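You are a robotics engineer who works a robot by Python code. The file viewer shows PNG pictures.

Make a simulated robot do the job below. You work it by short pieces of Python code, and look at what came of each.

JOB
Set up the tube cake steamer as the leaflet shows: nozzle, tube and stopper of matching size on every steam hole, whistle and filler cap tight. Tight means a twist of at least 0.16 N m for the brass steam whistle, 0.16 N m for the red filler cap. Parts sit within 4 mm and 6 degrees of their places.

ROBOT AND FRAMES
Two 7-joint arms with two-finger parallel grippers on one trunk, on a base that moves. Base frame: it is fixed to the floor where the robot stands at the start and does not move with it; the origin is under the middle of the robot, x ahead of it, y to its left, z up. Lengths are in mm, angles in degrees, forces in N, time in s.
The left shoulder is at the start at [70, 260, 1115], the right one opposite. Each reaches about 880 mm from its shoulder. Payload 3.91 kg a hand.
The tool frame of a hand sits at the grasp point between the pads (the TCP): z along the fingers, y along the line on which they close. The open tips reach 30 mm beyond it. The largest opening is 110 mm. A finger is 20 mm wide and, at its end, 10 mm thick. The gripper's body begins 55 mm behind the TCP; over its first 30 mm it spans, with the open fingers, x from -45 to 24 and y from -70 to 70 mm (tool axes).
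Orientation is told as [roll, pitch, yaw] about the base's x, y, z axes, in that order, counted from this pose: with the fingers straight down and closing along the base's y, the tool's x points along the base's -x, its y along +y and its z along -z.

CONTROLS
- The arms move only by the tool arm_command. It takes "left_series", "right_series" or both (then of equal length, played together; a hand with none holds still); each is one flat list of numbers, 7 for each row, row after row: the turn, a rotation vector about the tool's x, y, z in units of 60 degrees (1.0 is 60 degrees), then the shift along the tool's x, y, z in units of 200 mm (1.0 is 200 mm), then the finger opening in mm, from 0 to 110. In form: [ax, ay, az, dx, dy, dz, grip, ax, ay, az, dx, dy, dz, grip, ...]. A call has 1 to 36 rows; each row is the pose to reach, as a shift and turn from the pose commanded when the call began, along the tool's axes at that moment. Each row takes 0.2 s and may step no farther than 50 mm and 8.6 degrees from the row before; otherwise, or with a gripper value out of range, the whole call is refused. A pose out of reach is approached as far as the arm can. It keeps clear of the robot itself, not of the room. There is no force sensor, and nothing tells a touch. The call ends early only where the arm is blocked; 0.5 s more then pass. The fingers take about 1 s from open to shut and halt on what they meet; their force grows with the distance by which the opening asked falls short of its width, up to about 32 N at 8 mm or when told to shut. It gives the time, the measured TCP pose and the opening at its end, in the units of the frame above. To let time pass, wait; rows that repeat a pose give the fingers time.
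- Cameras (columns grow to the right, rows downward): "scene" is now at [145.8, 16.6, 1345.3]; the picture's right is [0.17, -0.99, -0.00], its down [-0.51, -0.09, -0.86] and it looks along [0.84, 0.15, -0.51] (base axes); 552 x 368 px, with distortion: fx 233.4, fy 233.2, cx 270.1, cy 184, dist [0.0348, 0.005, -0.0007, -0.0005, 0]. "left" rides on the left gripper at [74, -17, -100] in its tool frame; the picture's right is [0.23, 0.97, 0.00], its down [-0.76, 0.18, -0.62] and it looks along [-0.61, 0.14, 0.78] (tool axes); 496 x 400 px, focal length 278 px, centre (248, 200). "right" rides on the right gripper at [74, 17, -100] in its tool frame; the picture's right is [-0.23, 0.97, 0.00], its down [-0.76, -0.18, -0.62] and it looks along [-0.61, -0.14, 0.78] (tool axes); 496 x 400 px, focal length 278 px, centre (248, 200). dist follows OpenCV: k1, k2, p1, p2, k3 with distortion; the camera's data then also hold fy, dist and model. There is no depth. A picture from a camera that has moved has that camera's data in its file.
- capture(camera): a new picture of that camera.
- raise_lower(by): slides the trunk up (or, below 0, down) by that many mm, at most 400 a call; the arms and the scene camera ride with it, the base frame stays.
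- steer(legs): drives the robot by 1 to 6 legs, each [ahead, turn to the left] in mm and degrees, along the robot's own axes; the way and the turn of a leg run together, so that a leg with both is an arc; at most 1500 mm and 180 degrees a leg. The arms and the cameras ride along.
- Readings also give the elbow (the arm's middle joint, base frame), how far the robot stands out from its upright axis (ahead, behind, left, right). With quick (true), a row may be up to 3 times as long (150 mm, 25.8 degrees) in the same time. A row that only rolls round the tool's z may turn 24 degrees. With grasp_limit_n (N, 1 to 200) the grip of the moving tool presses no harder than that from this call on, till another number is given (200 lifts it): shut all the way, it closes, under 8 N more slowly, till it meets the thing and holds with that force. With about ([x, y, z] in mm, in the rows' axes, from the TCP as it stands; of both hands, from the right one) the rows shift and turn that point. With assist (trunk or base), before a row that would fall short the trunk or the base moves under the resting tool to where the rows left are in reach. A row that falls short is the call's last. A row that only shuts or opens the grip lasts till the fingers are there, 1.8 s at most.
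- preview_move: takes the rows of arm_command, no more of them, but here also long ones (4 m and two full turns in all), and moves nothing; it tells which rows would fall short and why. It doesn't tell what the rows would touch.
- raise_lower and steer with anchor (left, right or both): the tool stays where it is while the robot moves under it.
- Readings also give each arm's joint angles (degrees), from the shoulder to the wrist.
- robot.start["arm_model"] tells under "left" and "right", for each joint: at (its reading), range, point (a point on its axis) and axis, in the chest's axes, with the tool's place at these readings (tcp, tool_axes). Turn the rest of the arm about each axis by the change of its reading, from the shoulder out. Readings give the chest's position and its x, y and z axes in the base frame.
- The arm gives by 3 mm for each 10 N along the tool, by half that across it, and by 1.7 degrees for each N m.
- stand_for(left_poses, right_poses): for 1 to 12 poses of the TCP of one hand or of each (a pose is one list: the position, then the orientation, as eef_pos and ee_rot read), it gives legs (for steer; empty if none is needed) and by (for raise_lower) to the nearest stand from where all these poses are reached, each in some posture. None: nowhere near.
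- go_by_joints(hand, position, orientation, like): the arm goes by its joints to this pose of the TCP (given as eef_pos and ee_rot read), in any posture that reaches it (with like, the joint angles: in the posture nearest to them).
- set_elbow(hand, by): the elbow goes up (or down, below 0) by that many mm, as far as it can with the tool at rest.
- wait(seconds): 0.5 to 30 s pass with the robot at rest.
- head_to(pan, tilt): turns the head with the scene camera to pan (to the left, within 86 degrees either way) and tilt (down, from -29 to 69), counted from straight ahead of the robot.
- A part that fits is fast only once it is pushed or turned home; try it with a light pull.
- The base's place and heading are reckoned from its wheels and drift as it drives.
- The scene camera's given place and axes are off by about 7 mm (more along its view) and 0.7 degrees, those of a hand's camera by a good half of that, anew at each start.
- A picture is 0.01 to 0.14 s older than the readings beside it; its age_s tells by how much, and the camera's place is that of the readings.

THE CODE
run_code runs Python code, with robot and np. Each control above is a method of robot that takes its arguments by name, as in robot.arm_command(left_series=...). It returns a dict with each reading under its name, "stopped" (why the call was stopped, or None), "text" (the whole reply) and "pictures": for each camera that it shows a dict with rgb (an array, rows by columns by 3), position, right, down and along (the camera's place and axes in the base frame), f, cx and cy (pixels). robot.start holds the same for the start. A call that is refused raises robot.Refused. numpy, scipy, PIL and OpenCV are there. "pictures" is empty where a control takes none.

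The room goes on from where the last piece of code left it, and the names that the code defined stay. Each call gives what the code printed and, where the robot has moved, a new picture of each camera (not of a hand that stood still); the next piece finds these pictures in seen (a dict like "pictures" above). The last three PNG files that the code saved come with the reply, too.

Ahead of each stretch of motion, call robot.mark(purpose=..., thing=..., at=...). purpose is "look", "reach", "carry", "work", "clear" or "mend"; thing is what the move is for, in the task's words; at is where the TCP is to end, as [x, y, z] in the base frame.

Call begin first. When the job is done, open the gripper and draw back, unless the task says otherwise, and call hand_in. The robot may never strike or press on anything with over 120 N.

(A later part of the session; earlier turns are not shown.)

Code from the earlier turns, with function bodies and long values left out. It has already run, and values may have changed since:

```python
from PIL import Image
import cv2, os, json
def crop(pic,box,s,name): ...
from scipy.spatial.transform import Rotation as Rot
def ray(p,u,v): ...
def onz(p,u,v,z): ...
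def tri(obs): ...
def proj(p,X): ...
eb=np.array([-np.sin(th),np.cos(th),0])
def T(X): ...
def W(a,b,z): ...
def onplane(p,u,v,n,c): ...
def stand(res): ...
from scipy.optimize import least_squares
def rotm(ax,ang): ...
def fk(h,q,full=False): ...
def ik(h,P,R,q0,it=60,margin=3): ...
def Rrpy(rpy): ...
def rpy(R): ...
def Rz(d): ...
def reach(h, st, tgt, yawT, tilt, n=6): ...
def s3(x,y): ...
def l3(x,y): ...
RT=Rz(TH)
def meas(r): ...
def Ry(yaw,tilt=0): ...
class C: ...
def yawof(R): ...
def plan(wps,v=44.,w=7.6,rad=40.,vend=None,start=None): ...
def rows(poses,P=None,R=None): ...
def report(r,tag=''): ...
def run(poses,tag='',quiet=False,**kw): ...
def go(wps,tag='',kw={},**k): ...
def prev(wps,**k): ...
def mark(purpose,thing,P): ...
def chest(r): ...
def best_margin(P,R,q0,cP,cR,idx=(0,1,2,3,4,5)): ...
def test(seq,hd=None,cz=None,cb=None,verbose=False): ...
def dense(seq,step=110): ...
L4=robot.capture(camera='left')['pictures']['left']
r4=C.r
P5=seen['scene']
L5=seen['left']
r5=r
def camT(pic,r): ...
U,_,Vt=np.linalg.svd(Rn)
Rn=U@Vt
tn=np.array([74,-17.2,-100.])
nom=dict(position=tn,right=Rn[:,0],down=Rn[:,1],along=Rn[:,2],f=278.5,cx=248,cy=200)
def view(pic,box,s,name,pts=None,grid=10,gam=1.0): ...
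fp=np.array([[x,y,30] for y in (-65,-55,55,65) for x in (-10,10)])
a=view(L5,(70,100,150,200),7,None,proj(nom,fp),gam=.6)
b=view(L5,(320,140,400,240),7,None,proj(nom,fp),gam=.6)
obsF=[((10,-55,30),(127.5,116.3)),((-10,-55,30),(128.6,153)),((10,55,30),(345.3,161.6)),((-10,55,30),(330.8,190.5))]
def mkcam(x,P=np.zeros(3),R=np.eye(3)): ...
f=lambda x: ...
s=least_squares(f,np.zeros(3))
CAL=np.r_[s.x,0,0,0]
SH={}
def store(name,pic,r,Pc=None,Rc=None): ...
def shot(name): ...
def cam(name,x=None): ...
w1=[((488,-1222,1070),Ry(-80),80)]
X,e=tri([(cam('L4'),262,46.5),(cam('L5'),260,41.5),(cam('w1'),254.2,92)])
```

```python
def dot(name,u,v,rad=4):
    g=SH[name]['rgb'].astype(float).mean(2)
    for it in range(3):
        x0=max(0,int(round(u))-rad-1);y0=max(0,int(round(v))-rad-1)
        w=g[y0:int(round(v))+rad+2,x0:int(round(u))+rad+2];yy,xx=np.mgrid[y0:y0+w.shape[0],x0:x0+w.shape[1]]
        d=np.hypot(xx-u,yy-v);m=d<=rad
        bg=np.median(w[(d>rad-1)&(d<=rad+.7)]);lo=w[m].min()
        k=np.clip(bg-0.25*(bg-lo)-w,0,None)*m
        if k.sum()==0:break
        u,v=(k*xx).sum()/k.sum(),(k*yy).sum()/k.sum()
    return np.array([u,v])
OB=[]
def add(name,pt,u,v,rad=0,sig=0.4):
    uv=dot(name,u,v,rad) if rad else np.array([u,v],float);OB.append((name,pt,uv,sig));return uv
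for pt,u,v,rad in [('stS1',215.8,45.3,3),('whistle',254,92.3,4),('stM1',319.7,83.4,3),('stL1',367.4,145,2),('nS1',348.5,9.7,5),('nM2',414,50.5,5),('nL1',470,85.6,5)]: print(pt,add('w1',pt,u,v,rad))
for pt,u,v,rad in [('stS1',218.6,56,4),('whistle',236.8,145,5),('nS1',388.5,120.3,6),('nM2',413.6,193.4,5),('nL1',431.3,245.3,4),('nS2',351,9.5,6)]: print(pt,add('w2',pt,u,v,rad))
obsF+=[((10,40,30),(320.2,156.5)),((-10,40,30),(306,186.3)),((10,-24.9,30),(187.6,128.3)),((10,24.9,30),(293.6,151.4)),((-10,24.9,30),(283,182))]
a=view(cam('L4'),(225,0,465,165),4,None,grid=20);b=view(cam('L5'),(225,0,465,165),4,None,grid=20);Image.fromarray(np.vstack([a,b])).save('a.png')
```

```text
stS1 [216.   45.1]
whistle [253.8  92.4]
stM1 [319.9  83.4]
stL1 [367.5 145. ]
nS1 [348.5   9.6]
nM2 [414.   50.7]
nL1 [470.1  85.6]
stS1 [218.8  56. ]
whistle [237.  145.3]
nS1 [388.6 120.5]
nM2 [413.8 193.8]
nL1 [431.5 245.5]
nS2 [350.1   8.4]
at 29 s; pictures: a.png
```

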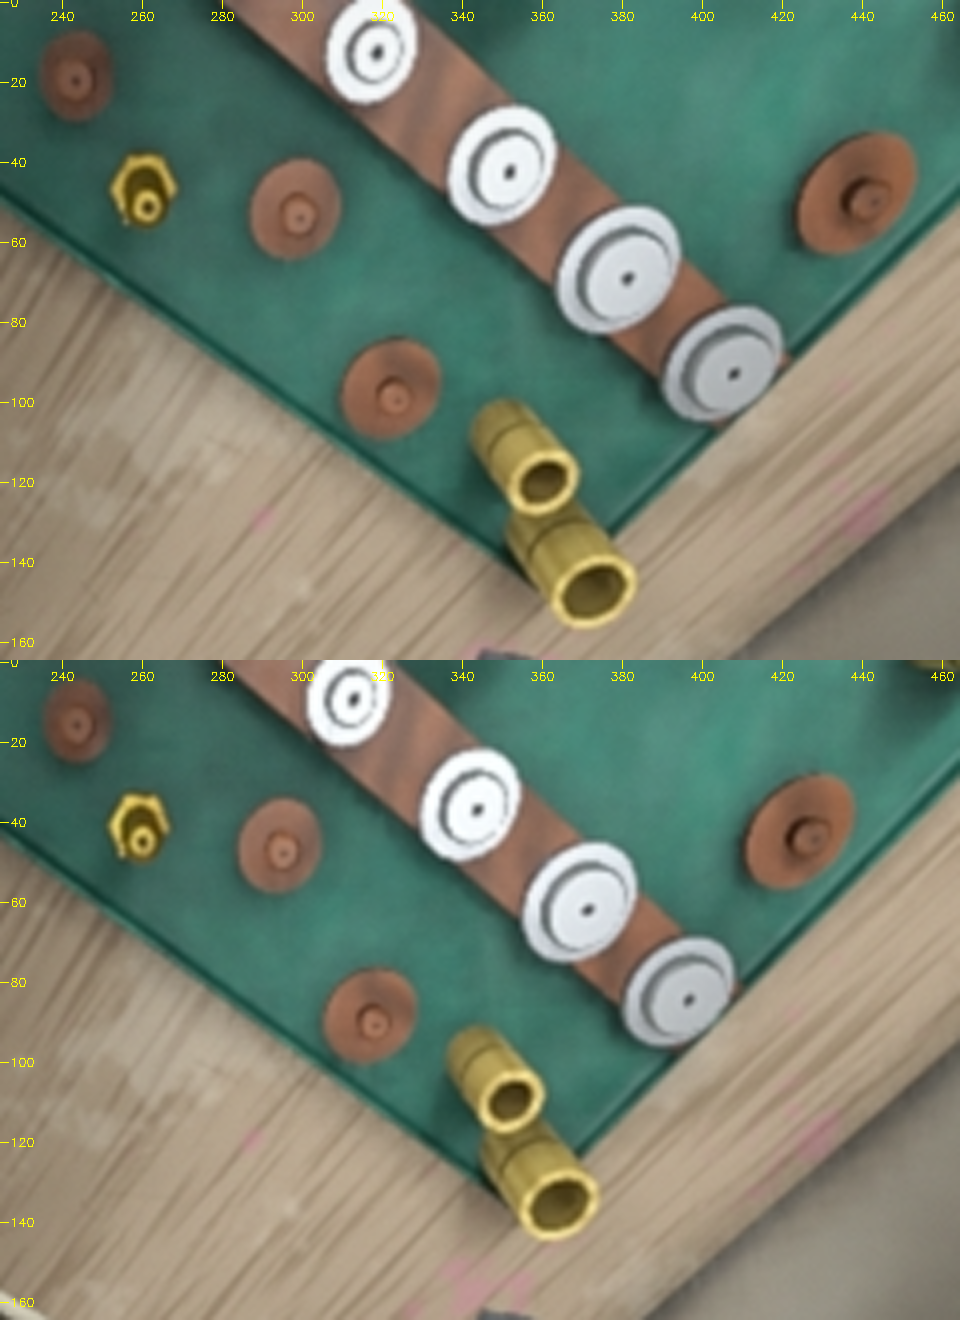

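```python
for pt,u,v,rad in [('stS1',243.3,19.5,2),('whistle',261.2,51.2,2),('stM1',299.3,54,2),('nS1',318.7,12.6,3),('nM2',351.9,42.6,3),('nL1',381.4,69.2,3),('nM1',408,93,3),('stM2',443,50,2),('stL1',323.7,99.5,0)]: add('L4',pt,u,v,rad)
for pt,u,v,rad in [('stS1',243.5,15.6,2),('whistle',259.8,44.8,2),('stM1',295.3,47.7,2),('nS1',312.6,9.2,3),('nM2',343.7,36.9,3),('nL1',371.3,62,3),('nM1',396.7,84.6,3),('stM2',428.7,44,2),('stL1',318.4,90.5,0)]: add('L5',pt,u,v,rad)
PTS={}
def BA(verbose=True,useF=True):
    global CAL
    names=sorted({o[0] for o in OB});pts=sorted({o[1] for o in OB if sum(p[1]==o[1] for p in OB)>1})
    X0=[tri([(cam(o[0]),*o[2]) for o in OB if o[1]==p])[0] for p in pts]
    x0=np.r_[CAL,np.zeros(6*len(names)),np.ravel(X0),0,0]
    def f(x,show=False):
        D=x[6:6+6*len(names)].reshape(-1,6);X=x[6+6*len(names):-2].reshape(-1,3);res=[x[:3]/4,x[3:6]/0.5,(D[:,:3]/0.45).ravel(),(D[:,3:]/0.09).ravel(),x[-2:]/np.array([0.4,0.4])]
        cs={n:mkcam(x[:6],SH[n]['P']+D[i,:3],Rot.from_rotvec(np.radians(D[i,3:])).as_matrix()@SH[n]['R']) for i,n in enumerate(names)}
        for n,p,uv,sg in OB:
            if p in pts:
                e=proj(cs[n],X[pts.index(p)])-uv;res.append(e/sg)
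                if show and np.abs(e).max()>0.7:print('  res',n,p,e)
        if useF:
            c=mkcam(x[:6])
            for Xf,uv in obsF:
                e=proj(c,np.array(Xf)+[0,np.sign(Xf[1])*x[-1],x[-2]])-uv;res.append(e/0.8)
                if show and np.abs(e).max()>1.3:print('  finger',Xf,e)
        return np.concatenate(res)
    s=least_squares(f,x0);CAL=s.x[:6];cov=np.sqrt(np.diag(np.linalg.inv(s.jac.T@s.jac)))
    X=s.x[6+6*len(names):-2].reshape(-1,3);D=s.x[6:6+6*len(names)].reshape(-1,6)
    for p,x in zip(pts,X):PTS[p]=x
    if verbose:
        f(s.x,True);print('CAL',CAL.round(2).tolist(),'+-',cov[:6].round(2).tolist(),'fing',s.x[-2:],'chi',2*s.cost,len(s.fun)-len(s.x))
        for i,p in enumerate(pts):print(p,X[i],cov[6+6*len(names)+3*i:][:3])
    return dict(zip(names,D))
D=BA();print(D)
```

```text
finger (10, -24.9, 30) [2.6 1.2]
  finger (-10, 24.9, 30) [-1.8 -0.5]
CAL [-0.45, 4.27, 1.52, -0.34, -0.06, 0.14] +- [0.55, 0.48, 0.9, 0.13, 0.12, 0.19] fing [-0.   1.6] chi 48.04477365431496 51
nL1 [  692.6 -1142.9   890.4] [1.3 0.9 1.6]
nM1 [  765.7 -1145.4   889.1] [14.4  1.3 22.8]
nM2 [  620.4 -1140.3   890.7] [1.1 0.8 1.5]
nS1 [  548.2 -1137.7   891.1] [0.9 0.6 1.7]
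stL1 [  645.5 -1234.6   884.2] [1.7 1.1 3.1]
stM1 [  561.6 -1198.9   879.7] [1.6 0.9 4.8]
stM2 [  758.8 -1068.8   887.3] [12.8  3.7 20.7]
stS1 [  455.7 -1206.4   882.2] [0.6 0.9 3.6]
whistle [  501.4 -1225.9   902.1] [0.8 0.8 2. ]
{'L4': array([ 0.1,  0.3, -0. ,  0.1, -0. ,  0. ]), 'L5': array([-0.1, -0.2, -0. , -0.1,  0. , -0. ]), 'w1': array([ 0.4, -0.2,  0.2, -0. , -0.1, -0. ]), 'w2': array([-0.3,  0.2, -0.2,  0. ,  0. ,  0. ])}
at 29 s; pictures: none, as the robot has not moved
```

```python
def circ(c,rad,n=48,ph=0): 
    t=np.radians(ph)+np.arange(n)*2*np.pi/n;return np.array(c,float)+np.c_[rad*np.cos(t),rad*np.sin(t),0*t]
def zaxis(c,u,v,xy):
    o,d=ray(c,u,v);t=((np.array(xy[:2])-o[:2])@d[:2])/(d[:2]@d[:2]);X=o+t*d;return X
def around(name,X,half,s,fn,pts=None,gam=1.,grid=10):
    c=cam(name);u,v=proj(c,X);u=np.clip(u,half,495-half);v=np.clip(v,half,399-half)
    u=int(u);v=int(v)
    return view(c,(u-half,v-half,u+half,v+half),s,fn,None if pts is None else proj(c,np.vstack(pts)),gam=gam,grid=grid)
def side(fn,*ims):
    h=max(i.shape[0] for i in ims);Image.fromarray(np.hstack([np.pad(i,((0,h-i.shape[0]),(0,4),(0,0))) for i in ims])).save(fn)
w=PTS['whistle']
for uv in [(237,103.5),(221,116),(254,114),(254.5,131),(237,99.5)]: print([onz(cam('w2'),*uv,z)-w for z in (860,868)])
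ov=[circ([w[0],w[1],868],12,6,12),circ([w[0],w[1],860],12,6,12),circ([w[0],w[1],896],8,24),circ([w[0],w[1],868],8,24),circ(w,4,16)]
side('a.png',around('w2',w-[0,0,20],36,8,None,ov,.7),around('w1',w-[0,0,20],24,12,None,ov,.7))
```

```text
[array([-10.1,   6.1, -42.1]), array([-12.3,   8. , -34.1])]
[array([ -9.4,  -9.6, -42.1]), array([-11.6,  -7.1, -34.1])]
[array([  3.7,  11.9, -42.1]), array([  1. ,  13.6, -34.1])]
[array([ 15.4,   4.5, -42.1]), array([ 12.2,   6.4, -34.1])]
[array([-12.5,   7.8, -42.1]), array([-14.6,   9.6, -34.1])]
at 29 s; pictures: a.png
```

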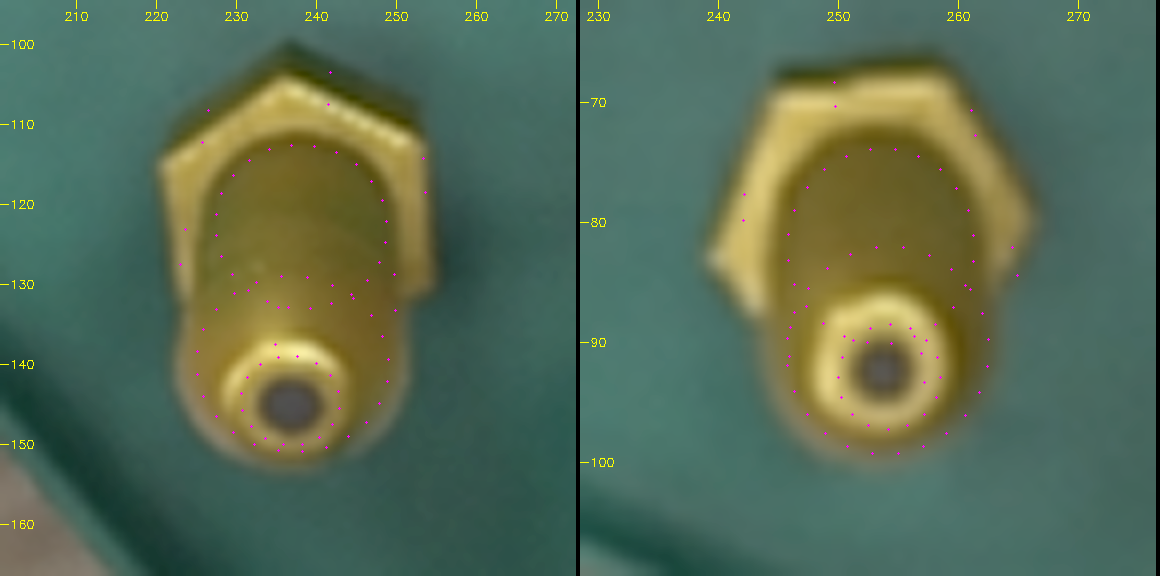

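```python
def anchor(name,k=0.5):
    s=SH[name];C.P=C.P+k*(s['P']-C.P);C.R=Rot.from_rotvec(k*Rot.from_matrix(s['R']@C.R.T).as_rotvec()).as_matrix()@C.R
def grip(g,tag='grip',**kw): return run([(C.P.copy(),C.R.copy(),g)],tag,**kw)
anchor('w2',0.85)
w=PTS['whistle']
go([((w[0],w[1],940),Ry(-48),40),((w[0],w[1],899.5),Ry(-48),34)],'down',vend=6)
shot('w3')
grip(0);shot('w4')
side('a.png',around('w3',w-[0,0,20],70,4,None,ov,.7),around('w4',w-[0,0,20],70,4,None,ov,.7))
```

```text
down t 30.8 P [  501.1 -1227.5   898.7] rpy [  0.4  -0.1 -47.9] err [-0.2 -1.7 -0.8] [0.19, -0.36, 0.1] w 34.5 q [  81   25 -117   62  -59    6  154] elb [  524. -1026.  1282.] chest 1350.8 
w3 pose-cmd [-0.2 -1.7 -0.8] [ 1.5 -0.7  1. ] [0.2, -0.34, 0.12]
grip t 31.6 P [  501.4 -1227.3   898.4] rpy [  0.4  -0.1 -47.9] err [ 0.  -1.5 -1.1] [0.19, -0.36, 0.1] w 0.1 q [  81   25 -117   62  -59    6  154] elb [  524. -1026.  1282.] chest 1350.8 
w4 pose-cmd [ 0.  -1.5 -1.1] [ 1.8 -0.5  0.7] [0.19, -0.34, 0.12]
at 32 s; pictures: scene, left, a.png
```

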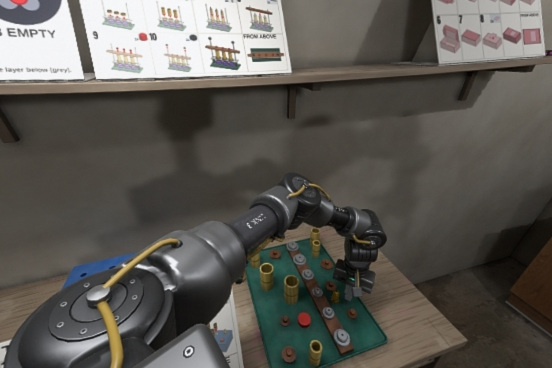

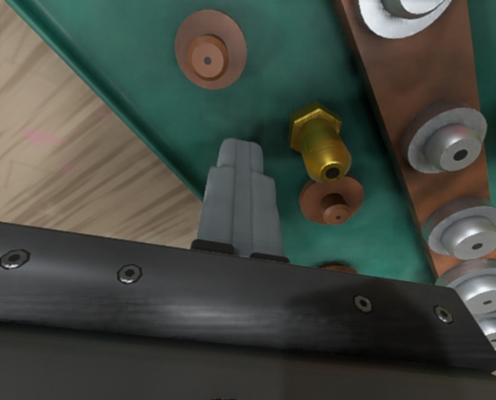

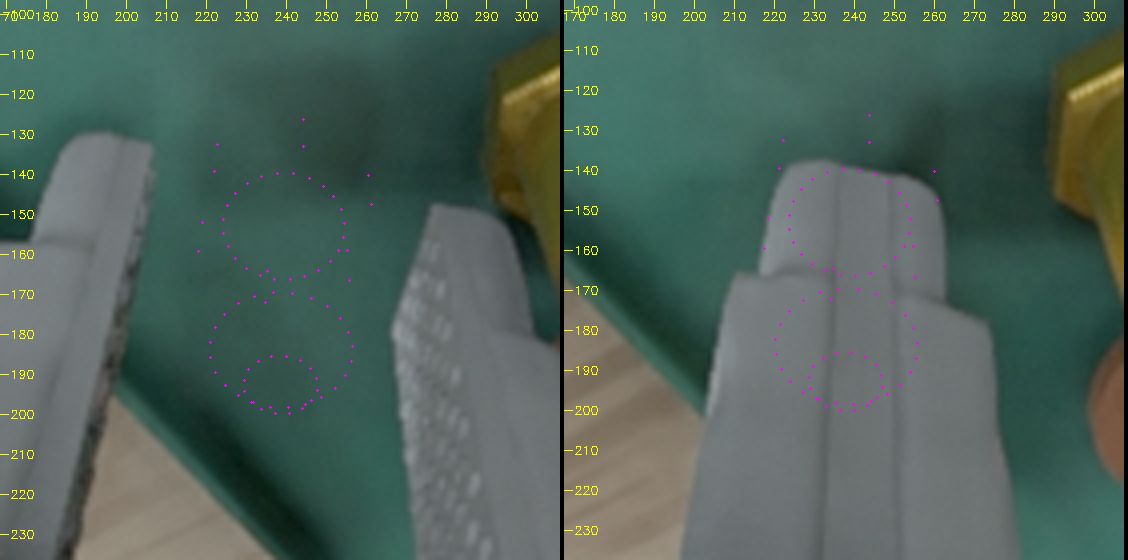

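```python
for n in ('w2','w3','w4'):
    print(n,{k:proj(cam(n),PTS[k]) for k in ('stS1','stM1','nS1','nM2','nL1','whistle')})
c=cam('w4');print(onz(c,332,172.5,902),onz(cam('w2'),237,145.3,902))
Image.fromarray(np.hstack([view(cam('w3'),(160,0,496,300),2,None,grid=20),view(cam('w4'),(160,0,496,300),2,None,grid=20)])).save('a.png')
side('b.png',view(P5,(290,250,400,350),5,None),view(seen['scene'],(290,250,400,350),5,None))
```

```text
w2 {'stS1': array([218.7,  55.2]), 'stM1': array([310.6, 170.1]), 'nS1': array([388.6, 119.8]), 'nM2': array([413.8, 193.2]), 'nL1': array([431.5, 245. ]), 'whistle': array([236.8, 144.7])}
w3 {'stS1': array([210. ,  59.4]), 'stM1': array([338.9, 215.2]), 'nS1': array([463.6, 154.2]), 'nM2': array([479.2, 245.6]), 'nL1': array([488.9, 301.7]), 'whistle': array([238.7, 192.9])}
w4 {'stS1': array([209.1,  59.2]), 'stM1': array([338.5, 215.5]), 'nS1': array([463.4, 154.3]), 'nM2': array([479.1, 245.9]), 'nL1': array([488.8, 302. ]), 'whistle': array([238. , 193.1])}
[  515.2 -1188.2   902. ] [  501.8 -1226.1   902. ]
at 32 s; pictures: a.png, b.png
```

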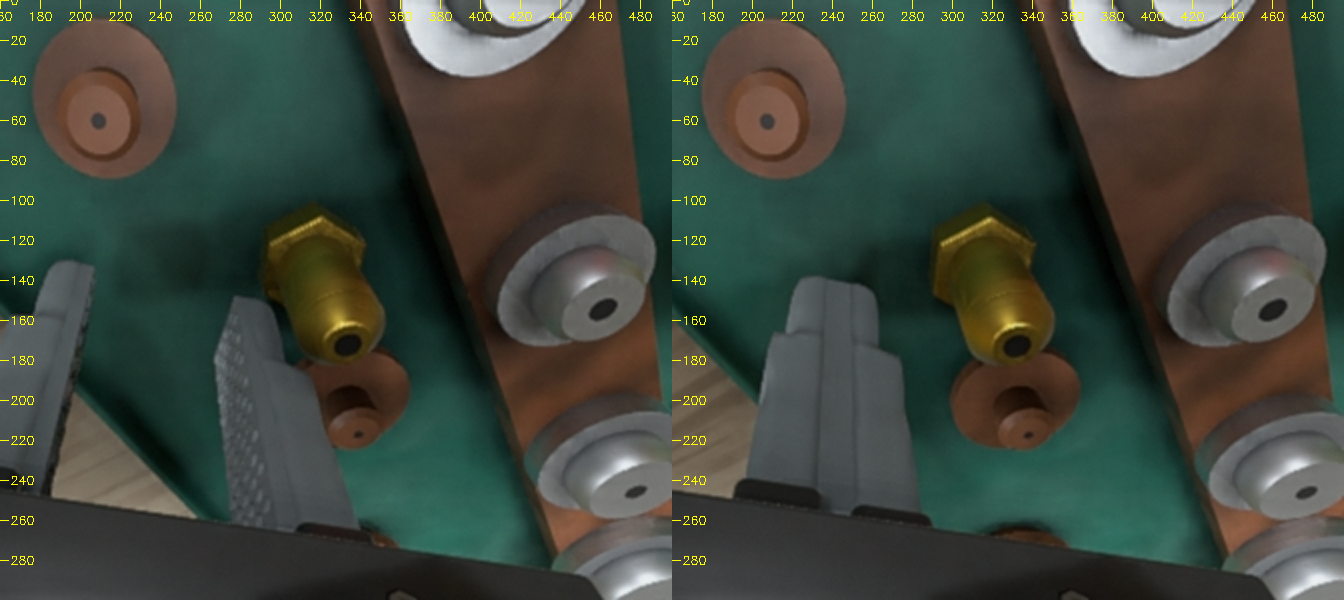

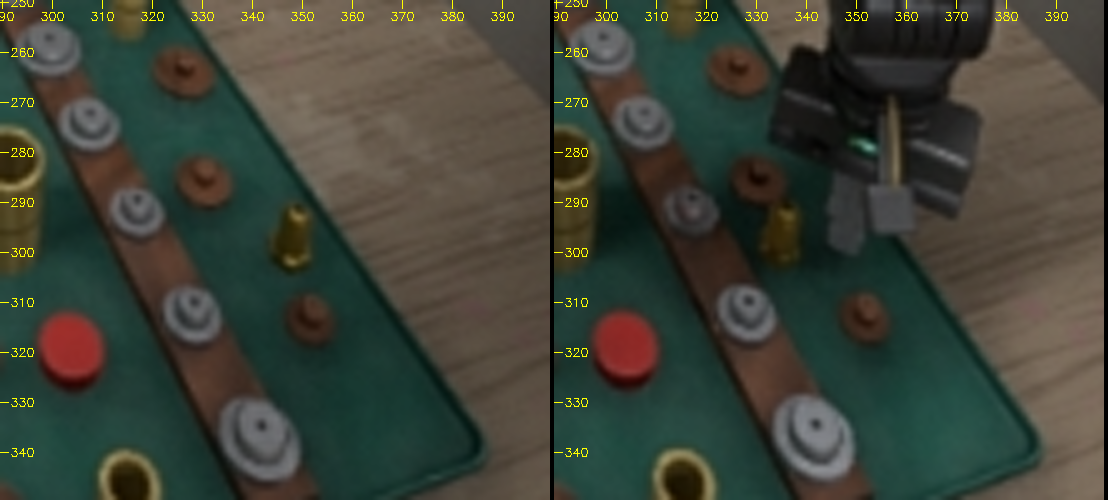

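```python
for pt,u,v,rad in [('stS1',209.2,60.2,6),('stM1',338.6,217,4),('nS1',461,154.5,9),('nM2',478,246,7)]: print(pt,add('w3',pt,u,v,rad))
print(add('w3','wh2',333,172.5,8))
obsF+=[((10,-17.2,30),(206.7,133)),((10,17.2,30),(276.7,147.8)),((-10,17.2,30),(266.3,179))]
D=BA()
w=onz(cam('w3'),*OB[-1][2],902);print(w)
mark('mend','brass steam whistle',(w[0],w[1],902))
go([((C.P[0],C.P[1],945),None,10),((w[0],w[1],950),Ry(-58),32)],'over',rad=12);shot('w5');anchor('w5',0.4)
around('w5',w-[0,0,20],90,5,'a.png',[circ([w[0],w[1],866],13.8,6,27),circ(w,4,16)],.7);
```

```text
stS1 [208.8  60.1]
stM1 [338.8 216.9]
nS1 [461.1 154.3]
nM2 [477.5 245.5]
[333.4 172.1]
  finger (10, -24.9, 30) [2.8 1.3]
  finger (10, 24.9, 30) [-1.4 -0.8]
  finger (-10, 24.9, 30) [-2.3 -0.4]
CAL [-0.72, 4.44, 2.28, -0.34, -0.1, 0.16] +- [0.48, 0.4, 0.82, 0.11, 0.1, 0.18] fing [-0.   1.2] chi 56.276001589204 65
nL1 [  693.1 -1143.4   889.4] [1.1 0.8 1.4]
nM1 [  766.  -1146.    888.4] [14.4  1.2 22.8]
nM2 [  620.9 -1140.8   889.6] [0.8 0.6 1.1]
nS1 [  548.7 -1138.2   889.6] [0.7 0.5 1.1]
stL1 [  645.8 -1235.2   883.5] [1.7 1.  3. ]
stM1 [  561.4 -1199.2   880.7] [0.8 0.5 1.2]
stM2 [  759.2 -1069.3   886.5] [12.8  3.7 20.7]
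stS1 [  456.  -1206.9   881.2] [0.5 0.7 3. ]
whistle [  501.7 -1226.4   901.1] [0.7 0.7 1.8]
[  515.1 -1187.9   902. ]
over t 33.0 P [  515.2 -1188.9   949.1] rpy [  0.   -0.1 -58.2] err [ 0.1 -1.  -0.9] [-0.08, -0.05, -0.2] w 32.3 q [  88   34 -118   79  -61    4  149] elb [ 567. -988. 1327.] chest 1354.9 
w5 pose-cmd [ 0.1 -1.  -0.9] [-0.4  0.   0.1] [-0.03, -0.04, -0.21]
at 33 s; pictures: scene, left, a.png
```

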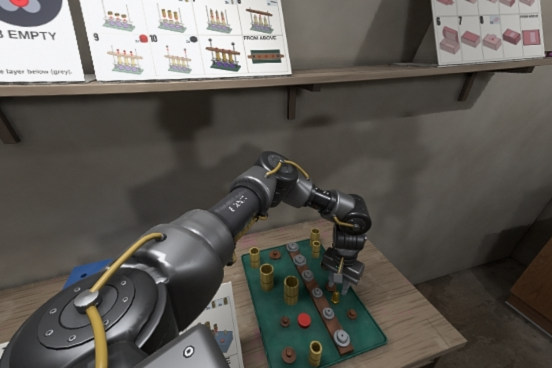

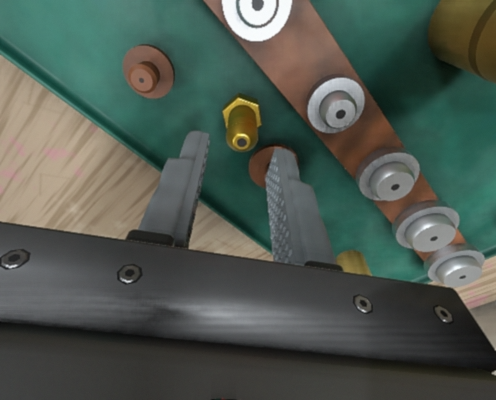

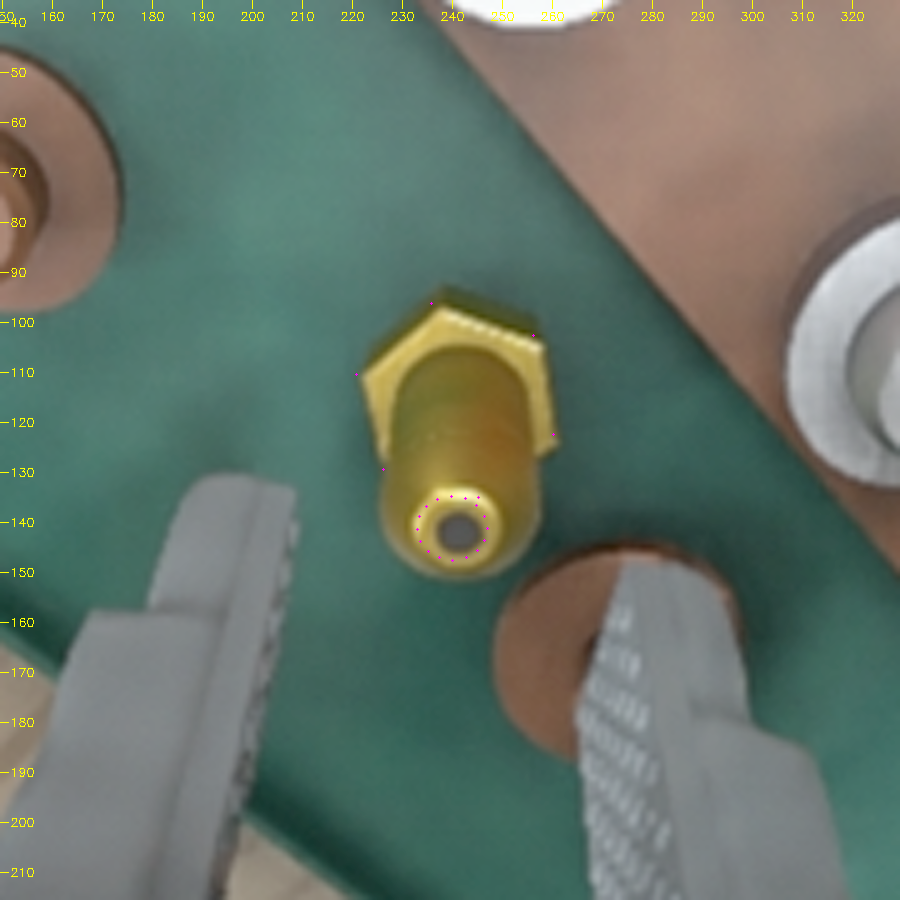

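```python
for pt,u,v,rad in [('stS1',144.5,79,5),('wh2',241,141.8,6),('nS1',341.5,114,7),('nM2',395.5,187,6),('nL1',433,239.5,5),('nS2',258,6,6)]: print(pt,add('w5',pt,u,v,rad))
D=BA(False);w=PTS['wh2'];print(w,CAL,PTS['nS2'])
mark('reach','brass steam whistle',(w[0],w[1],900))
go([((w[0],w[1],899.5),Ry(-58),32)],'down',vend=6);c=shot('w6')
u,v=proj(c,w);d=dot('w6',u,v,9);dark=SH['w6']['rgb'][int(d[1]),int(d[0])];print((u,v),d,dark)
ring=np.mean([SH['w6']['rgb'][int(y),int(x)] for x,y in proj(c,circ(w-[0,0,1],4.5,12))],0);print(ring)
if ring[0]>ring[2]*1.5 and np.hypot(*(d-[u,v]))<6:
    grip(0);shot('w7')
    around('w7',w-[0,0,20],70,6,'a.png',[circ([w[0],w[1],866],13.8,6,27),circ(w,4,16)],.7)
```

```text
stS1 [141.   79.9]
wh2 [241.4 142.1]
nS1 [340.3 114. ]
nM2 [394.8 186.7]
nL1 [433.5 238.2]
nS2 [257.1   4. ]
[  516.6 -1187.9   900.2] [-0.7  4.5  2.3 -0.3 -0.1  0.2] [  476.3 -1136.    891.4]
down t 34.5 P [  516.  -1188.4   899.7] rpy [  0.1   0.1 -58.1] err [-0.6 -0.5  0.2] [0.14, -0.03, -0.1] w 32.3 q [  82   32 -118   72  -57    3  146] elb [ 559. -994. 1292.] chest 1354.9 
w6 pose-cmd [-0.6 -0.5  0.2] [0.5 0.2 1. ] [0.09, 0.0, -0.08]
(np.float64(237.5862155348743), np.float64(191.99532843480304)) [238.3 193.2] [29 27 24]
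[108.3  88.3  30.1]
grip t 35.0 P [  516.1 -1188.5   899.8] rpy [  0.1   0.  -58.1] err [-0.5 -0.6  0.3] [0.05, -0.08, -0.1] w 18.2 q [  82   32 -118   72  -57    3  146] elb [ 559. -994. 1292.] chest 1354.9 
w7 pose-cmd [-0.5 -0.6  0.3] [0.6 0.1 1.1] [0.05, -0.03, -0.07]
at 35 s; pictures: scene, left, a.png
```

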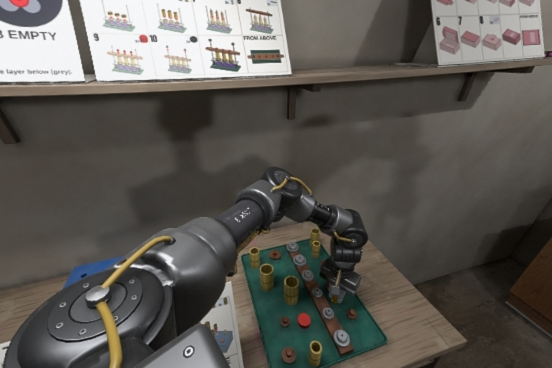

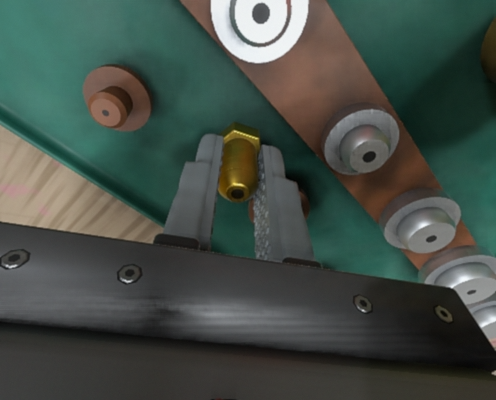

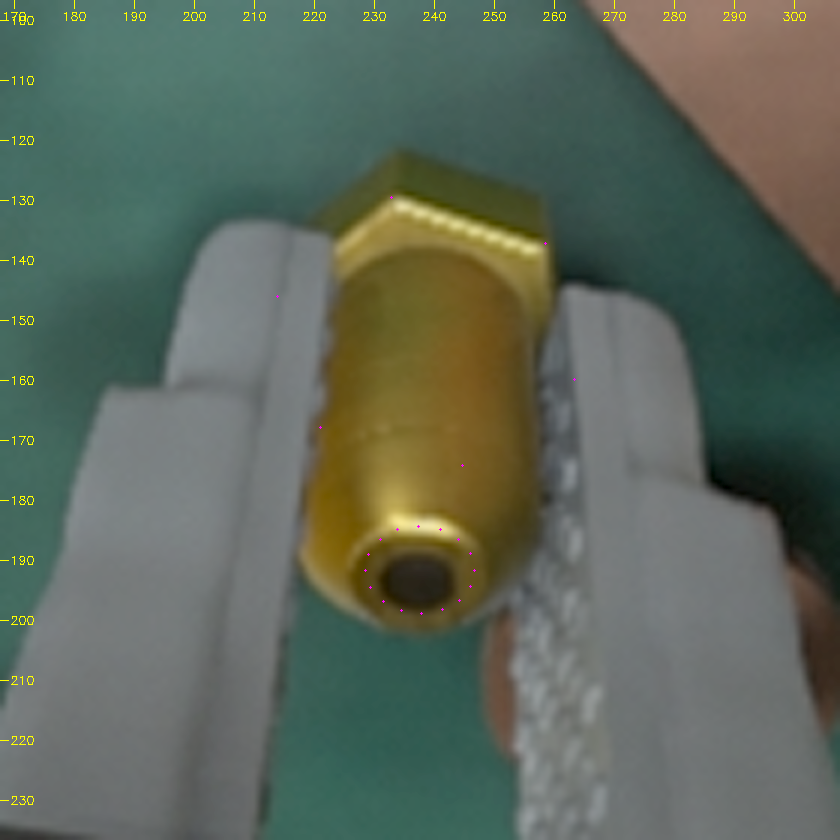

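```python
def inhand(name,u,v,zt):
    c=mkcam(CAL);return onz(c,u,v,zt)
d=dot('w7',237.3,193.3,9);print(d,inhand('w7',*d,SH['w7']['P'][2]-w[2]))
C.g=0
wp=[((w[0],w[1],1020),Ry(-56),0),((730,-980,1025),Ry(-28),0),((800,-715,1045),Ry(-5),0)]
prev(wp,rad=70)
```

```text
[236.8 193.9] [-1.1  0.  -0. ]
18 every row is in reach
at 35 s; pictures: scene
```

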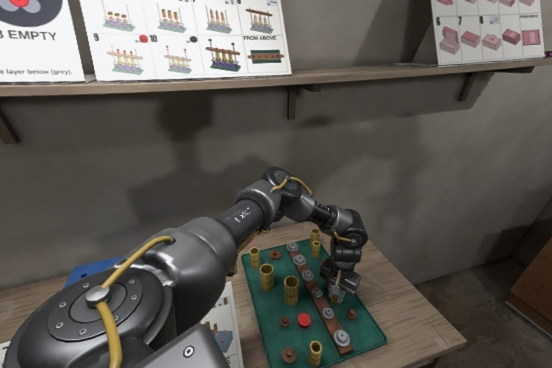

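```python
mark('carry','brass steam whistle',(832,-691,975))
go(wp,'carry',rad=70);shot('s1');
view(cam('s1'),(100,0,496,280),2.6,'a.png',grid=20);
```

```text
carry t 39.1 P [ 799.  -716.3 1045.6] rpy [ 0.1  0.  -5.1] err [-1.  -1.3  0.6] [0.1, -0.01, -0.1] w 18.0 q [ 88 103 -98  80 -80   2 134] elb [ 621. -568. 1354.] chest 1355.6 
s1 pose-cmd [-1.  -1.3  0.6] [ 0.4 -0.7  2.5] [0.11, 0.08, -0.05]
at 39 s; pictures: scene, left, a.png
```

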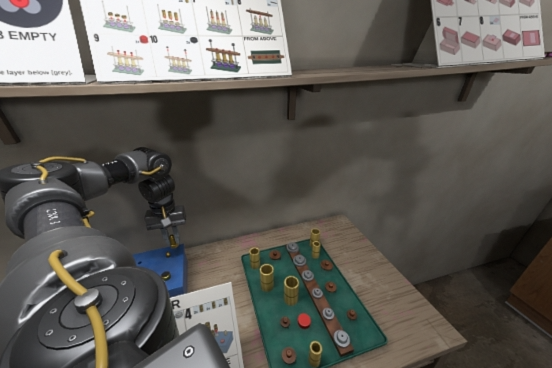

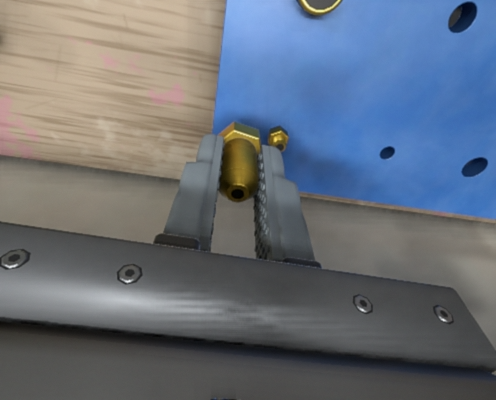

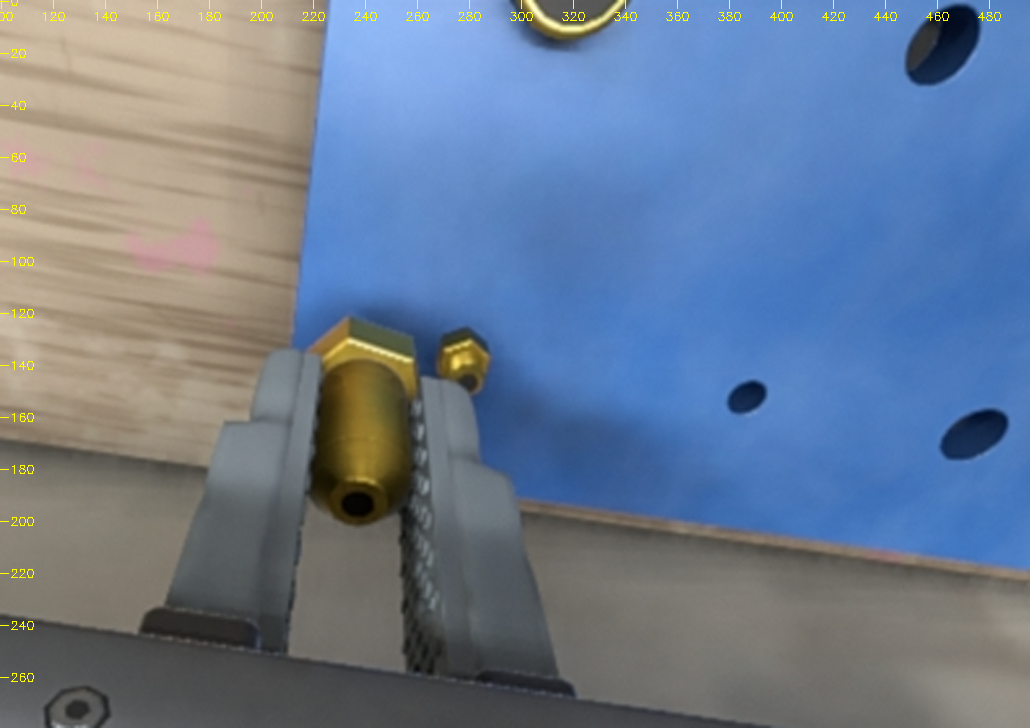

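```python
P6=seen['scene']
c=cam('s1')
for n,uv in dict(stud=(279.5,146.5),studhex=(278,137),bS=(387,152.3),bL=(474,167),fM=(462,17),fill=(318,14)).items(): print(n,[onz(c,*uv,z) for z in (930,940,950)])
print('table back',[onz(c,*uv,855) for uv in [(0,155),(100,168),(180,179),(400,209)]])
print('wall',[onz(cam('L5'),*uv,0) for uv in [(244,168),(186,243)]],[onz(cam('L4'),*uv,0) for uv in [(237,178),(186,243)]])
print('wall scene',[T(onz(P6,*uv,0)) for uv in [(428,290),(490,268),(548,248)]])
view(P6,(100,140,260,320),5,'a.png',grid=20);view(P6,(380,200,552,340),5,'b.png',grid=20,gam=.6);
```

```text
stud [array([ 834.6, -678.1,  930. ]), array([ 829.5, -680.2,  940. ]), array([ 824.4, -682.2,  950. ])]
studhex [array([ 826.1, -681.2,  930. ]), array([ 821.4, -683.1,  940. ]), array([ 816.7, -685. ,  950. ])]
bS [array([ 827.6, -583.9,  930. ]), array([ 822.9, -590.3,  940. ]), array([ 818.1, -596.8,  950. ])]
bL [array([ 831.4, -498.4,  930. ]), array([ 826.5, -508.9,  940. ]), array([ 821.5, -519.3,  950. ])]
fM [array([ 727. , -579.9,  930. ]), array([ 726.9, -586.6,  940. ]), array([ 726.9, -593.2,  950. ])]
fill [array([ 738.2, -673.3,  930. ]), array([ 737.6, -675.5,  940. ]), array([ 737. , -677.8,  950. ])]
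table back [array([ 927.2, -985.3,  855. ]), array([ 930.3, -873. ,  855. ]), array([ 933.9, -777. ,  855. ]), array([ 944.5, -478.1,  855. ])]
wall [array([  901.9, -1944.1,     0. ]), array([  874. , -2747.3,     0. ])] [array([  884.8, -2004. ,     0. ]), array([  856.1, -2698.3,     0. ])]
wall scene [array([  819. , -2333.1,     0. ]), array([  820.4, -2983.6,     0. ]), array([  824.6, -3691.1,     0. ])]
at 39 s; pictures: a.png, b.png
```

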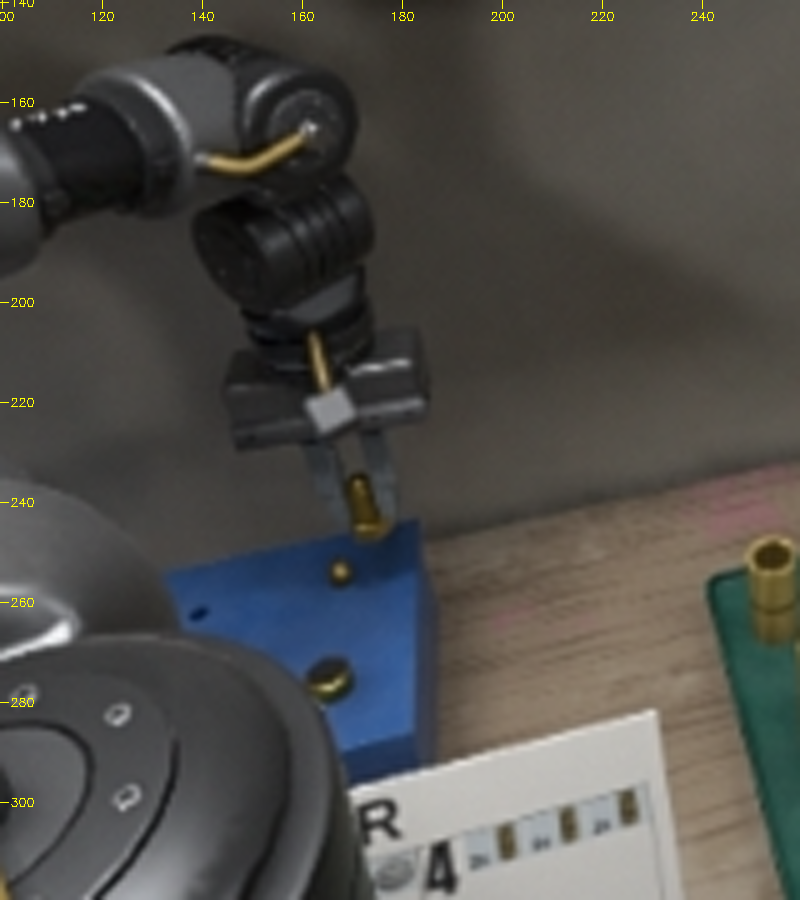

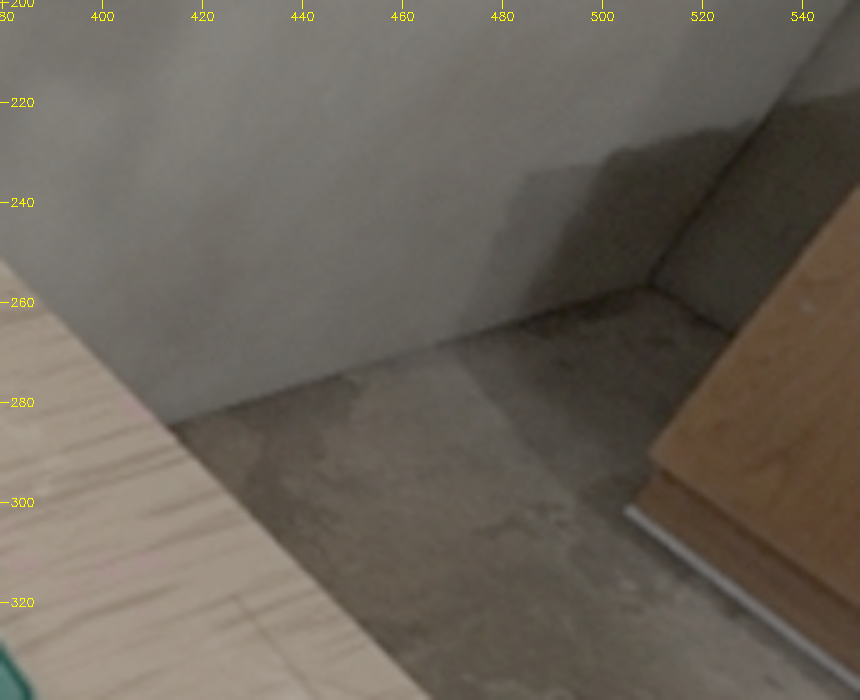

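```python
anchor('s1',0.4)
wp=[((824,-682,1036),Ry(26),0)];prev(wp)
go(wp,'over');shot('s2');
view(cam('s2'),(180,0,496,230),3.3,'a.png',grid=20);
```

```text
7 every row is in reach
over t 41.1 P [ 824.4 -683.4 1035.4] rpy [ 0.  -0.2 26.1] err [ 0.4 -1.4 -0.6] [0.09, -0.18, 0.1] w 18.0 q [ 74 102 -93  72 -73   9 158] elb [ 623. -571. 1366.] chest 1354.3 
s2 pose-cmd [ 0.4 -1.4 -0.6] [ 0.7 -0.5  2.7] [0.01, -0.12, 0.16]
at 41 s; pictures: scene, left, a.png
```

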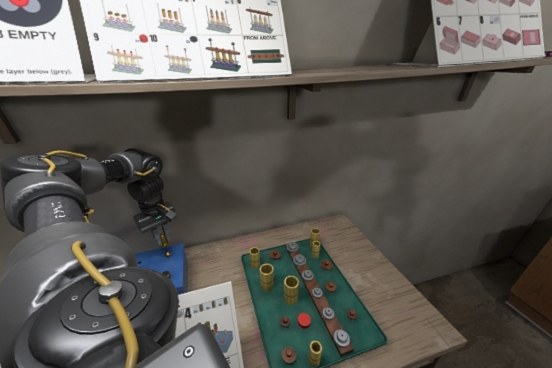

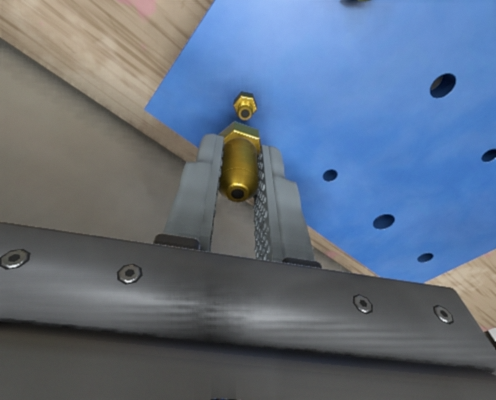

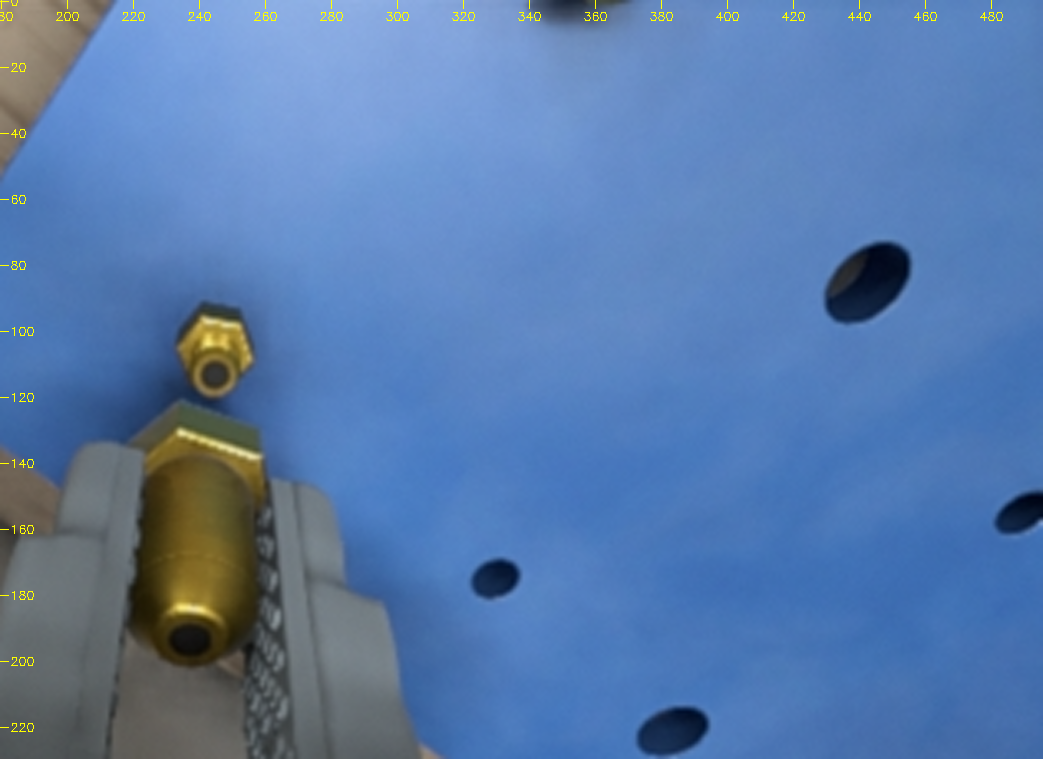

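```python
from scipy.ndimage import map_coordinates, gaussian_filter
def edges(name,c3,rad,span=2.0,n=60,pol=0,arc=None,c=None,chan=None):
    """image edge points near the horizontal circle (c3,rad); pol=+1: brighter outside"""
    c=c or cam(name);im=SH[name]['rgb'].astype(float)
    t=np.arange(n)*2*np.pi/n
    if arc is not None: t=np.radians(np.linspace(arc[0],arc[1],n))
    rs=np.linspace(rad-span,rad+span,41);out=[]
    for a in t:
        X=np.array(c3,float)+np.outer(rs,[np.cos(a),np.sin(a),0]);uv=proj(c,X)
        if uv.min()<1 or uv[:,0].max()>494 or uv[:,1].max()>398: continue
        pr=np.array([map_coordinates(im[...,k],[uv[:,1],uv[:,0]],order=1) for k in range(3)])
        px=np.linalg.norm(uv[-1]-uv[0])/40
        g=gaussian_filter(np.gradient(pr,axis=1),(0,0.6/px))/px
        m=np.linalg.norm(g,axis=0) if pol==0 else pol*(g.sum(0)/1.7 if chan is None else np.array(chan)@g)
        i=int(np.argmax(m))
        if 1<i<39 and m[i]>3:
            dd=0.5*(m[i-1]-m[i+1])/(m[i-1]-2*m[i]+m[i+1]+1e-9)
            out.append(np.r_[uv[i]+dd*(uv[i+1]-uv[i-1])/2,m[i]])
    return np.array(out)
def fitc(name,c3,rad,span=2.0,pol=0,arc=None,fixr=False,c=None,chan=None,its=3):
    c=c or cam(name);c3=np.array(c3,float)
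    for it in range(its):
        E=edges(name,c3,rad,span if it==0 else min(span,1.5),pol=pol,arc=arc,c=c,chan=chan)
        if len(E)<8: return c3,rad,99,0
        Q=np.array([onz(c,u,v,c3[2])[:2] for u,v,_ in E]);r0=rad
        s=least_squares(lambda x:np.linalg.norm(Q-x[:2],axis=1)-(r0 if fixr else x[2]),[c3[0],c3[1],rad],loss='cauchy',f_scale=0.25)
        c3[:2]=s.x[:2];rad=r0 if fixr else s.x[2]
    return c3,rad,float(np.median(np.abs(s.fun))),int((np.abs(s.fun)<0.5).sum())
def addc(name,pt,uv,z,rad,**k):
    c=cam(name);c3,r_,e,n=fitc(name,onz(c,*uv,z) if len(uv)==2 else np.r_[uv[:2],z],rad,**k);p=proj(c,c3)
    print(name,pt,c3,'r',round(r_,2),'e',round(e,2),n,p)
    if n>=12: OB.append((name,pt,p,0.4))
    return c3,r_
for pt,uv,rad in [('bS',(387,152.3),5),('bL',(474,167),9),('fM',(462,17),7.5)]: addc('s1',pt,uv,933,rad,pol=1,span=3)
for pt,uv,rad in [('bS',(329.7,175),5),('bL',(383.4,221),9),('fM',(442.5,85),7.5),('fS',(489,155),5),('bM',(425.5,257.5),7.5)]: addc('s2',pt,uv,933,rad,pol=1,span=3)
print(add('s2','stud',244.8,113,6), add('s1','stud',279.6,146.5,0,0.8))
D=BA()
print(dot('s2',237,193,9),dot('s1',237,193,9))
st=PTS['stud']
side('a.png',around('s2',st-[0,0,8],20,14,None,[circ(st,5,16)],.8),around('s1',st-[0,0,8],20,14,None,[circ(st,5,16)],.8))
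```

```text
s1 bS [ 826.4 -586.   933. ] r 6.07 e 0.07 60 [386.8 152.4]
s1 bL [ 829.9 -501.5  933. ] r 10.28 e 0.11 55 [474.1 167. ]
s1 fM [ 727.2 -581.9  933. ] r 8.35 e 0.04 50 [461.9  17.4]
s2 bS [ 823.9 -585.1  933. ] r 6.13 e 0.04 60 [329.6 175. ]
s2 bL [ 826.9 -500.6  933. ] r 10.18 e 0.13 58 [383.2 221.4]
s2 fM [ 724.6 -582.   933. ] r 8.27 e 0.07 60 [442.2  85.5]
s2 fS [ 727.7 -497.5  933. ] r 5.9 e 0.03 39 [489.3 155.1]
s2 bM [ 829.8 -416.1  933. ] r 8.08 e 0.1 39 [424.8 257.3]
[244.7 113.1] [279.6 146.5]
  finger (10, -24.9, 30) [2.8 1.3]
  finger (10, 24.9, 30) [-1.4 -0.8]
  finger (-10, 24.9, 30) [-2.3 -0.4]
CAL [-0.67, 4.48, 2.33, -0.33, -0.13, 0.18] +- [0.46, 0.39, 0.81, 0.1, 0.1, 0.18] fing [-0.   1.2] chi 60.99504472642512 79
bL [ 822.2 -517.6  948.3] [1.9 4.9 4.6]
bS [ 820.  -594.6  946.4] [1.7 3.  4.5]
fM [ 727.  -590.2  945.1] [0.8 2.6 3.9]
nL1 [  692.9 -1143.7   889.7] [1.  0.7 1.2]
nM1 [  765.9 -1146.3   888.4] [14.4  1.2 22.8]
nM2 [  620.8 -1141.1   889.8] [0.8 0.6 1. ]
nS1 [  548.6 -1138.4   889.9] [0.6 0.4 1. ]
nS2 [  476.3 -1136.    891.4] [0.5 0.5 1.7]
stL1 [  645.6 -1235.4   883.7] [1.6 0.9 3. ]
stM1 [  561.3 -1199.3   881. ] [0.7 0.5 1.2]
stM2 [  759.2 -1069.6   886.4] [12.8  3.6 20.7]
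stS1 [  455.9 -1206.9   881.9] [0.4 0.5 1.6]
stud [ 817.8 -684.6  963.3] [1.9 1.2 4.9]
wh2 [  516.6 -1187.9   900.2] [0.6 0.4 1.2]
whistle [  501.6 -1226.5   901.4] [0.6 0.6 1.7]
[237.3 194.4] [237.2 193.5]
at 41 s; pictures: a.png
```

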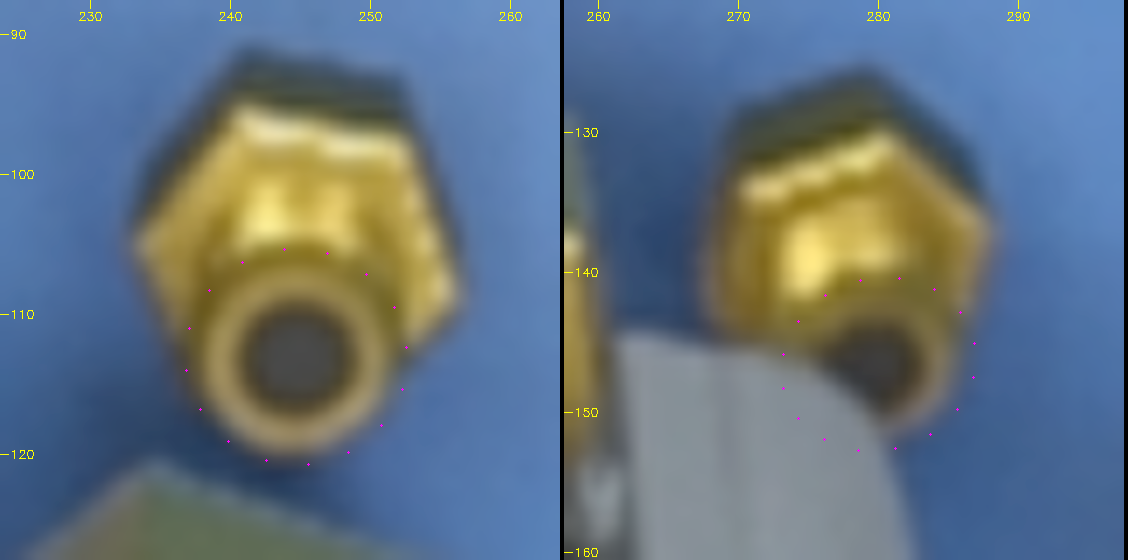

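```python
P7=seen['scene']
def scam(p,x=np.zeros(6)):
    Rw=Rot.from_rotvec(np.radians(x[3:])).as_matrix()@RT.T@np.array([p['right'],p['down'],p['along']]).T
    d=dict(p);d.update(position=RT.T@p['position']+x[:3],right=Rw[:,0],down=Rw[:,1],along=Rw[:,2]);return d
sc=scam(P7)
held=SH['s2']['P']+SH['s2']['R']@np.array([-1,0,0.])
pp=np.array([PTS[k] for k in ('nL1','nM2','nS1','nS2','stS1','stM1','stL1')])
view(sc,(275,235,365,345),9,'a.png',proj(sc,pp))
view(sc,(125,210,195,295),12,'b.png',proj(sc,[PTS['bS'],PTS['stud'],held,held-[0,0,42],held-[0,0,34]]),gam=.7)
print(proj(sc,pp),proj(sc,[PTS['bS'],PTS['stud'],held,held-[0,0,42]]))
```

```text
[[296.9 256.9]
 [304.8 271.8]
 [313.9 289.1]
 [324.7 309.2]
 [348.1 310. ]
 [327.5 282.5]
 [324.1 261.1]] [[138.2 259.6]
 [165.4 249.9]
 [160.1 232.8]
 [162.9 241.9]]
at 41 s; pictures: a.png, b.png
```

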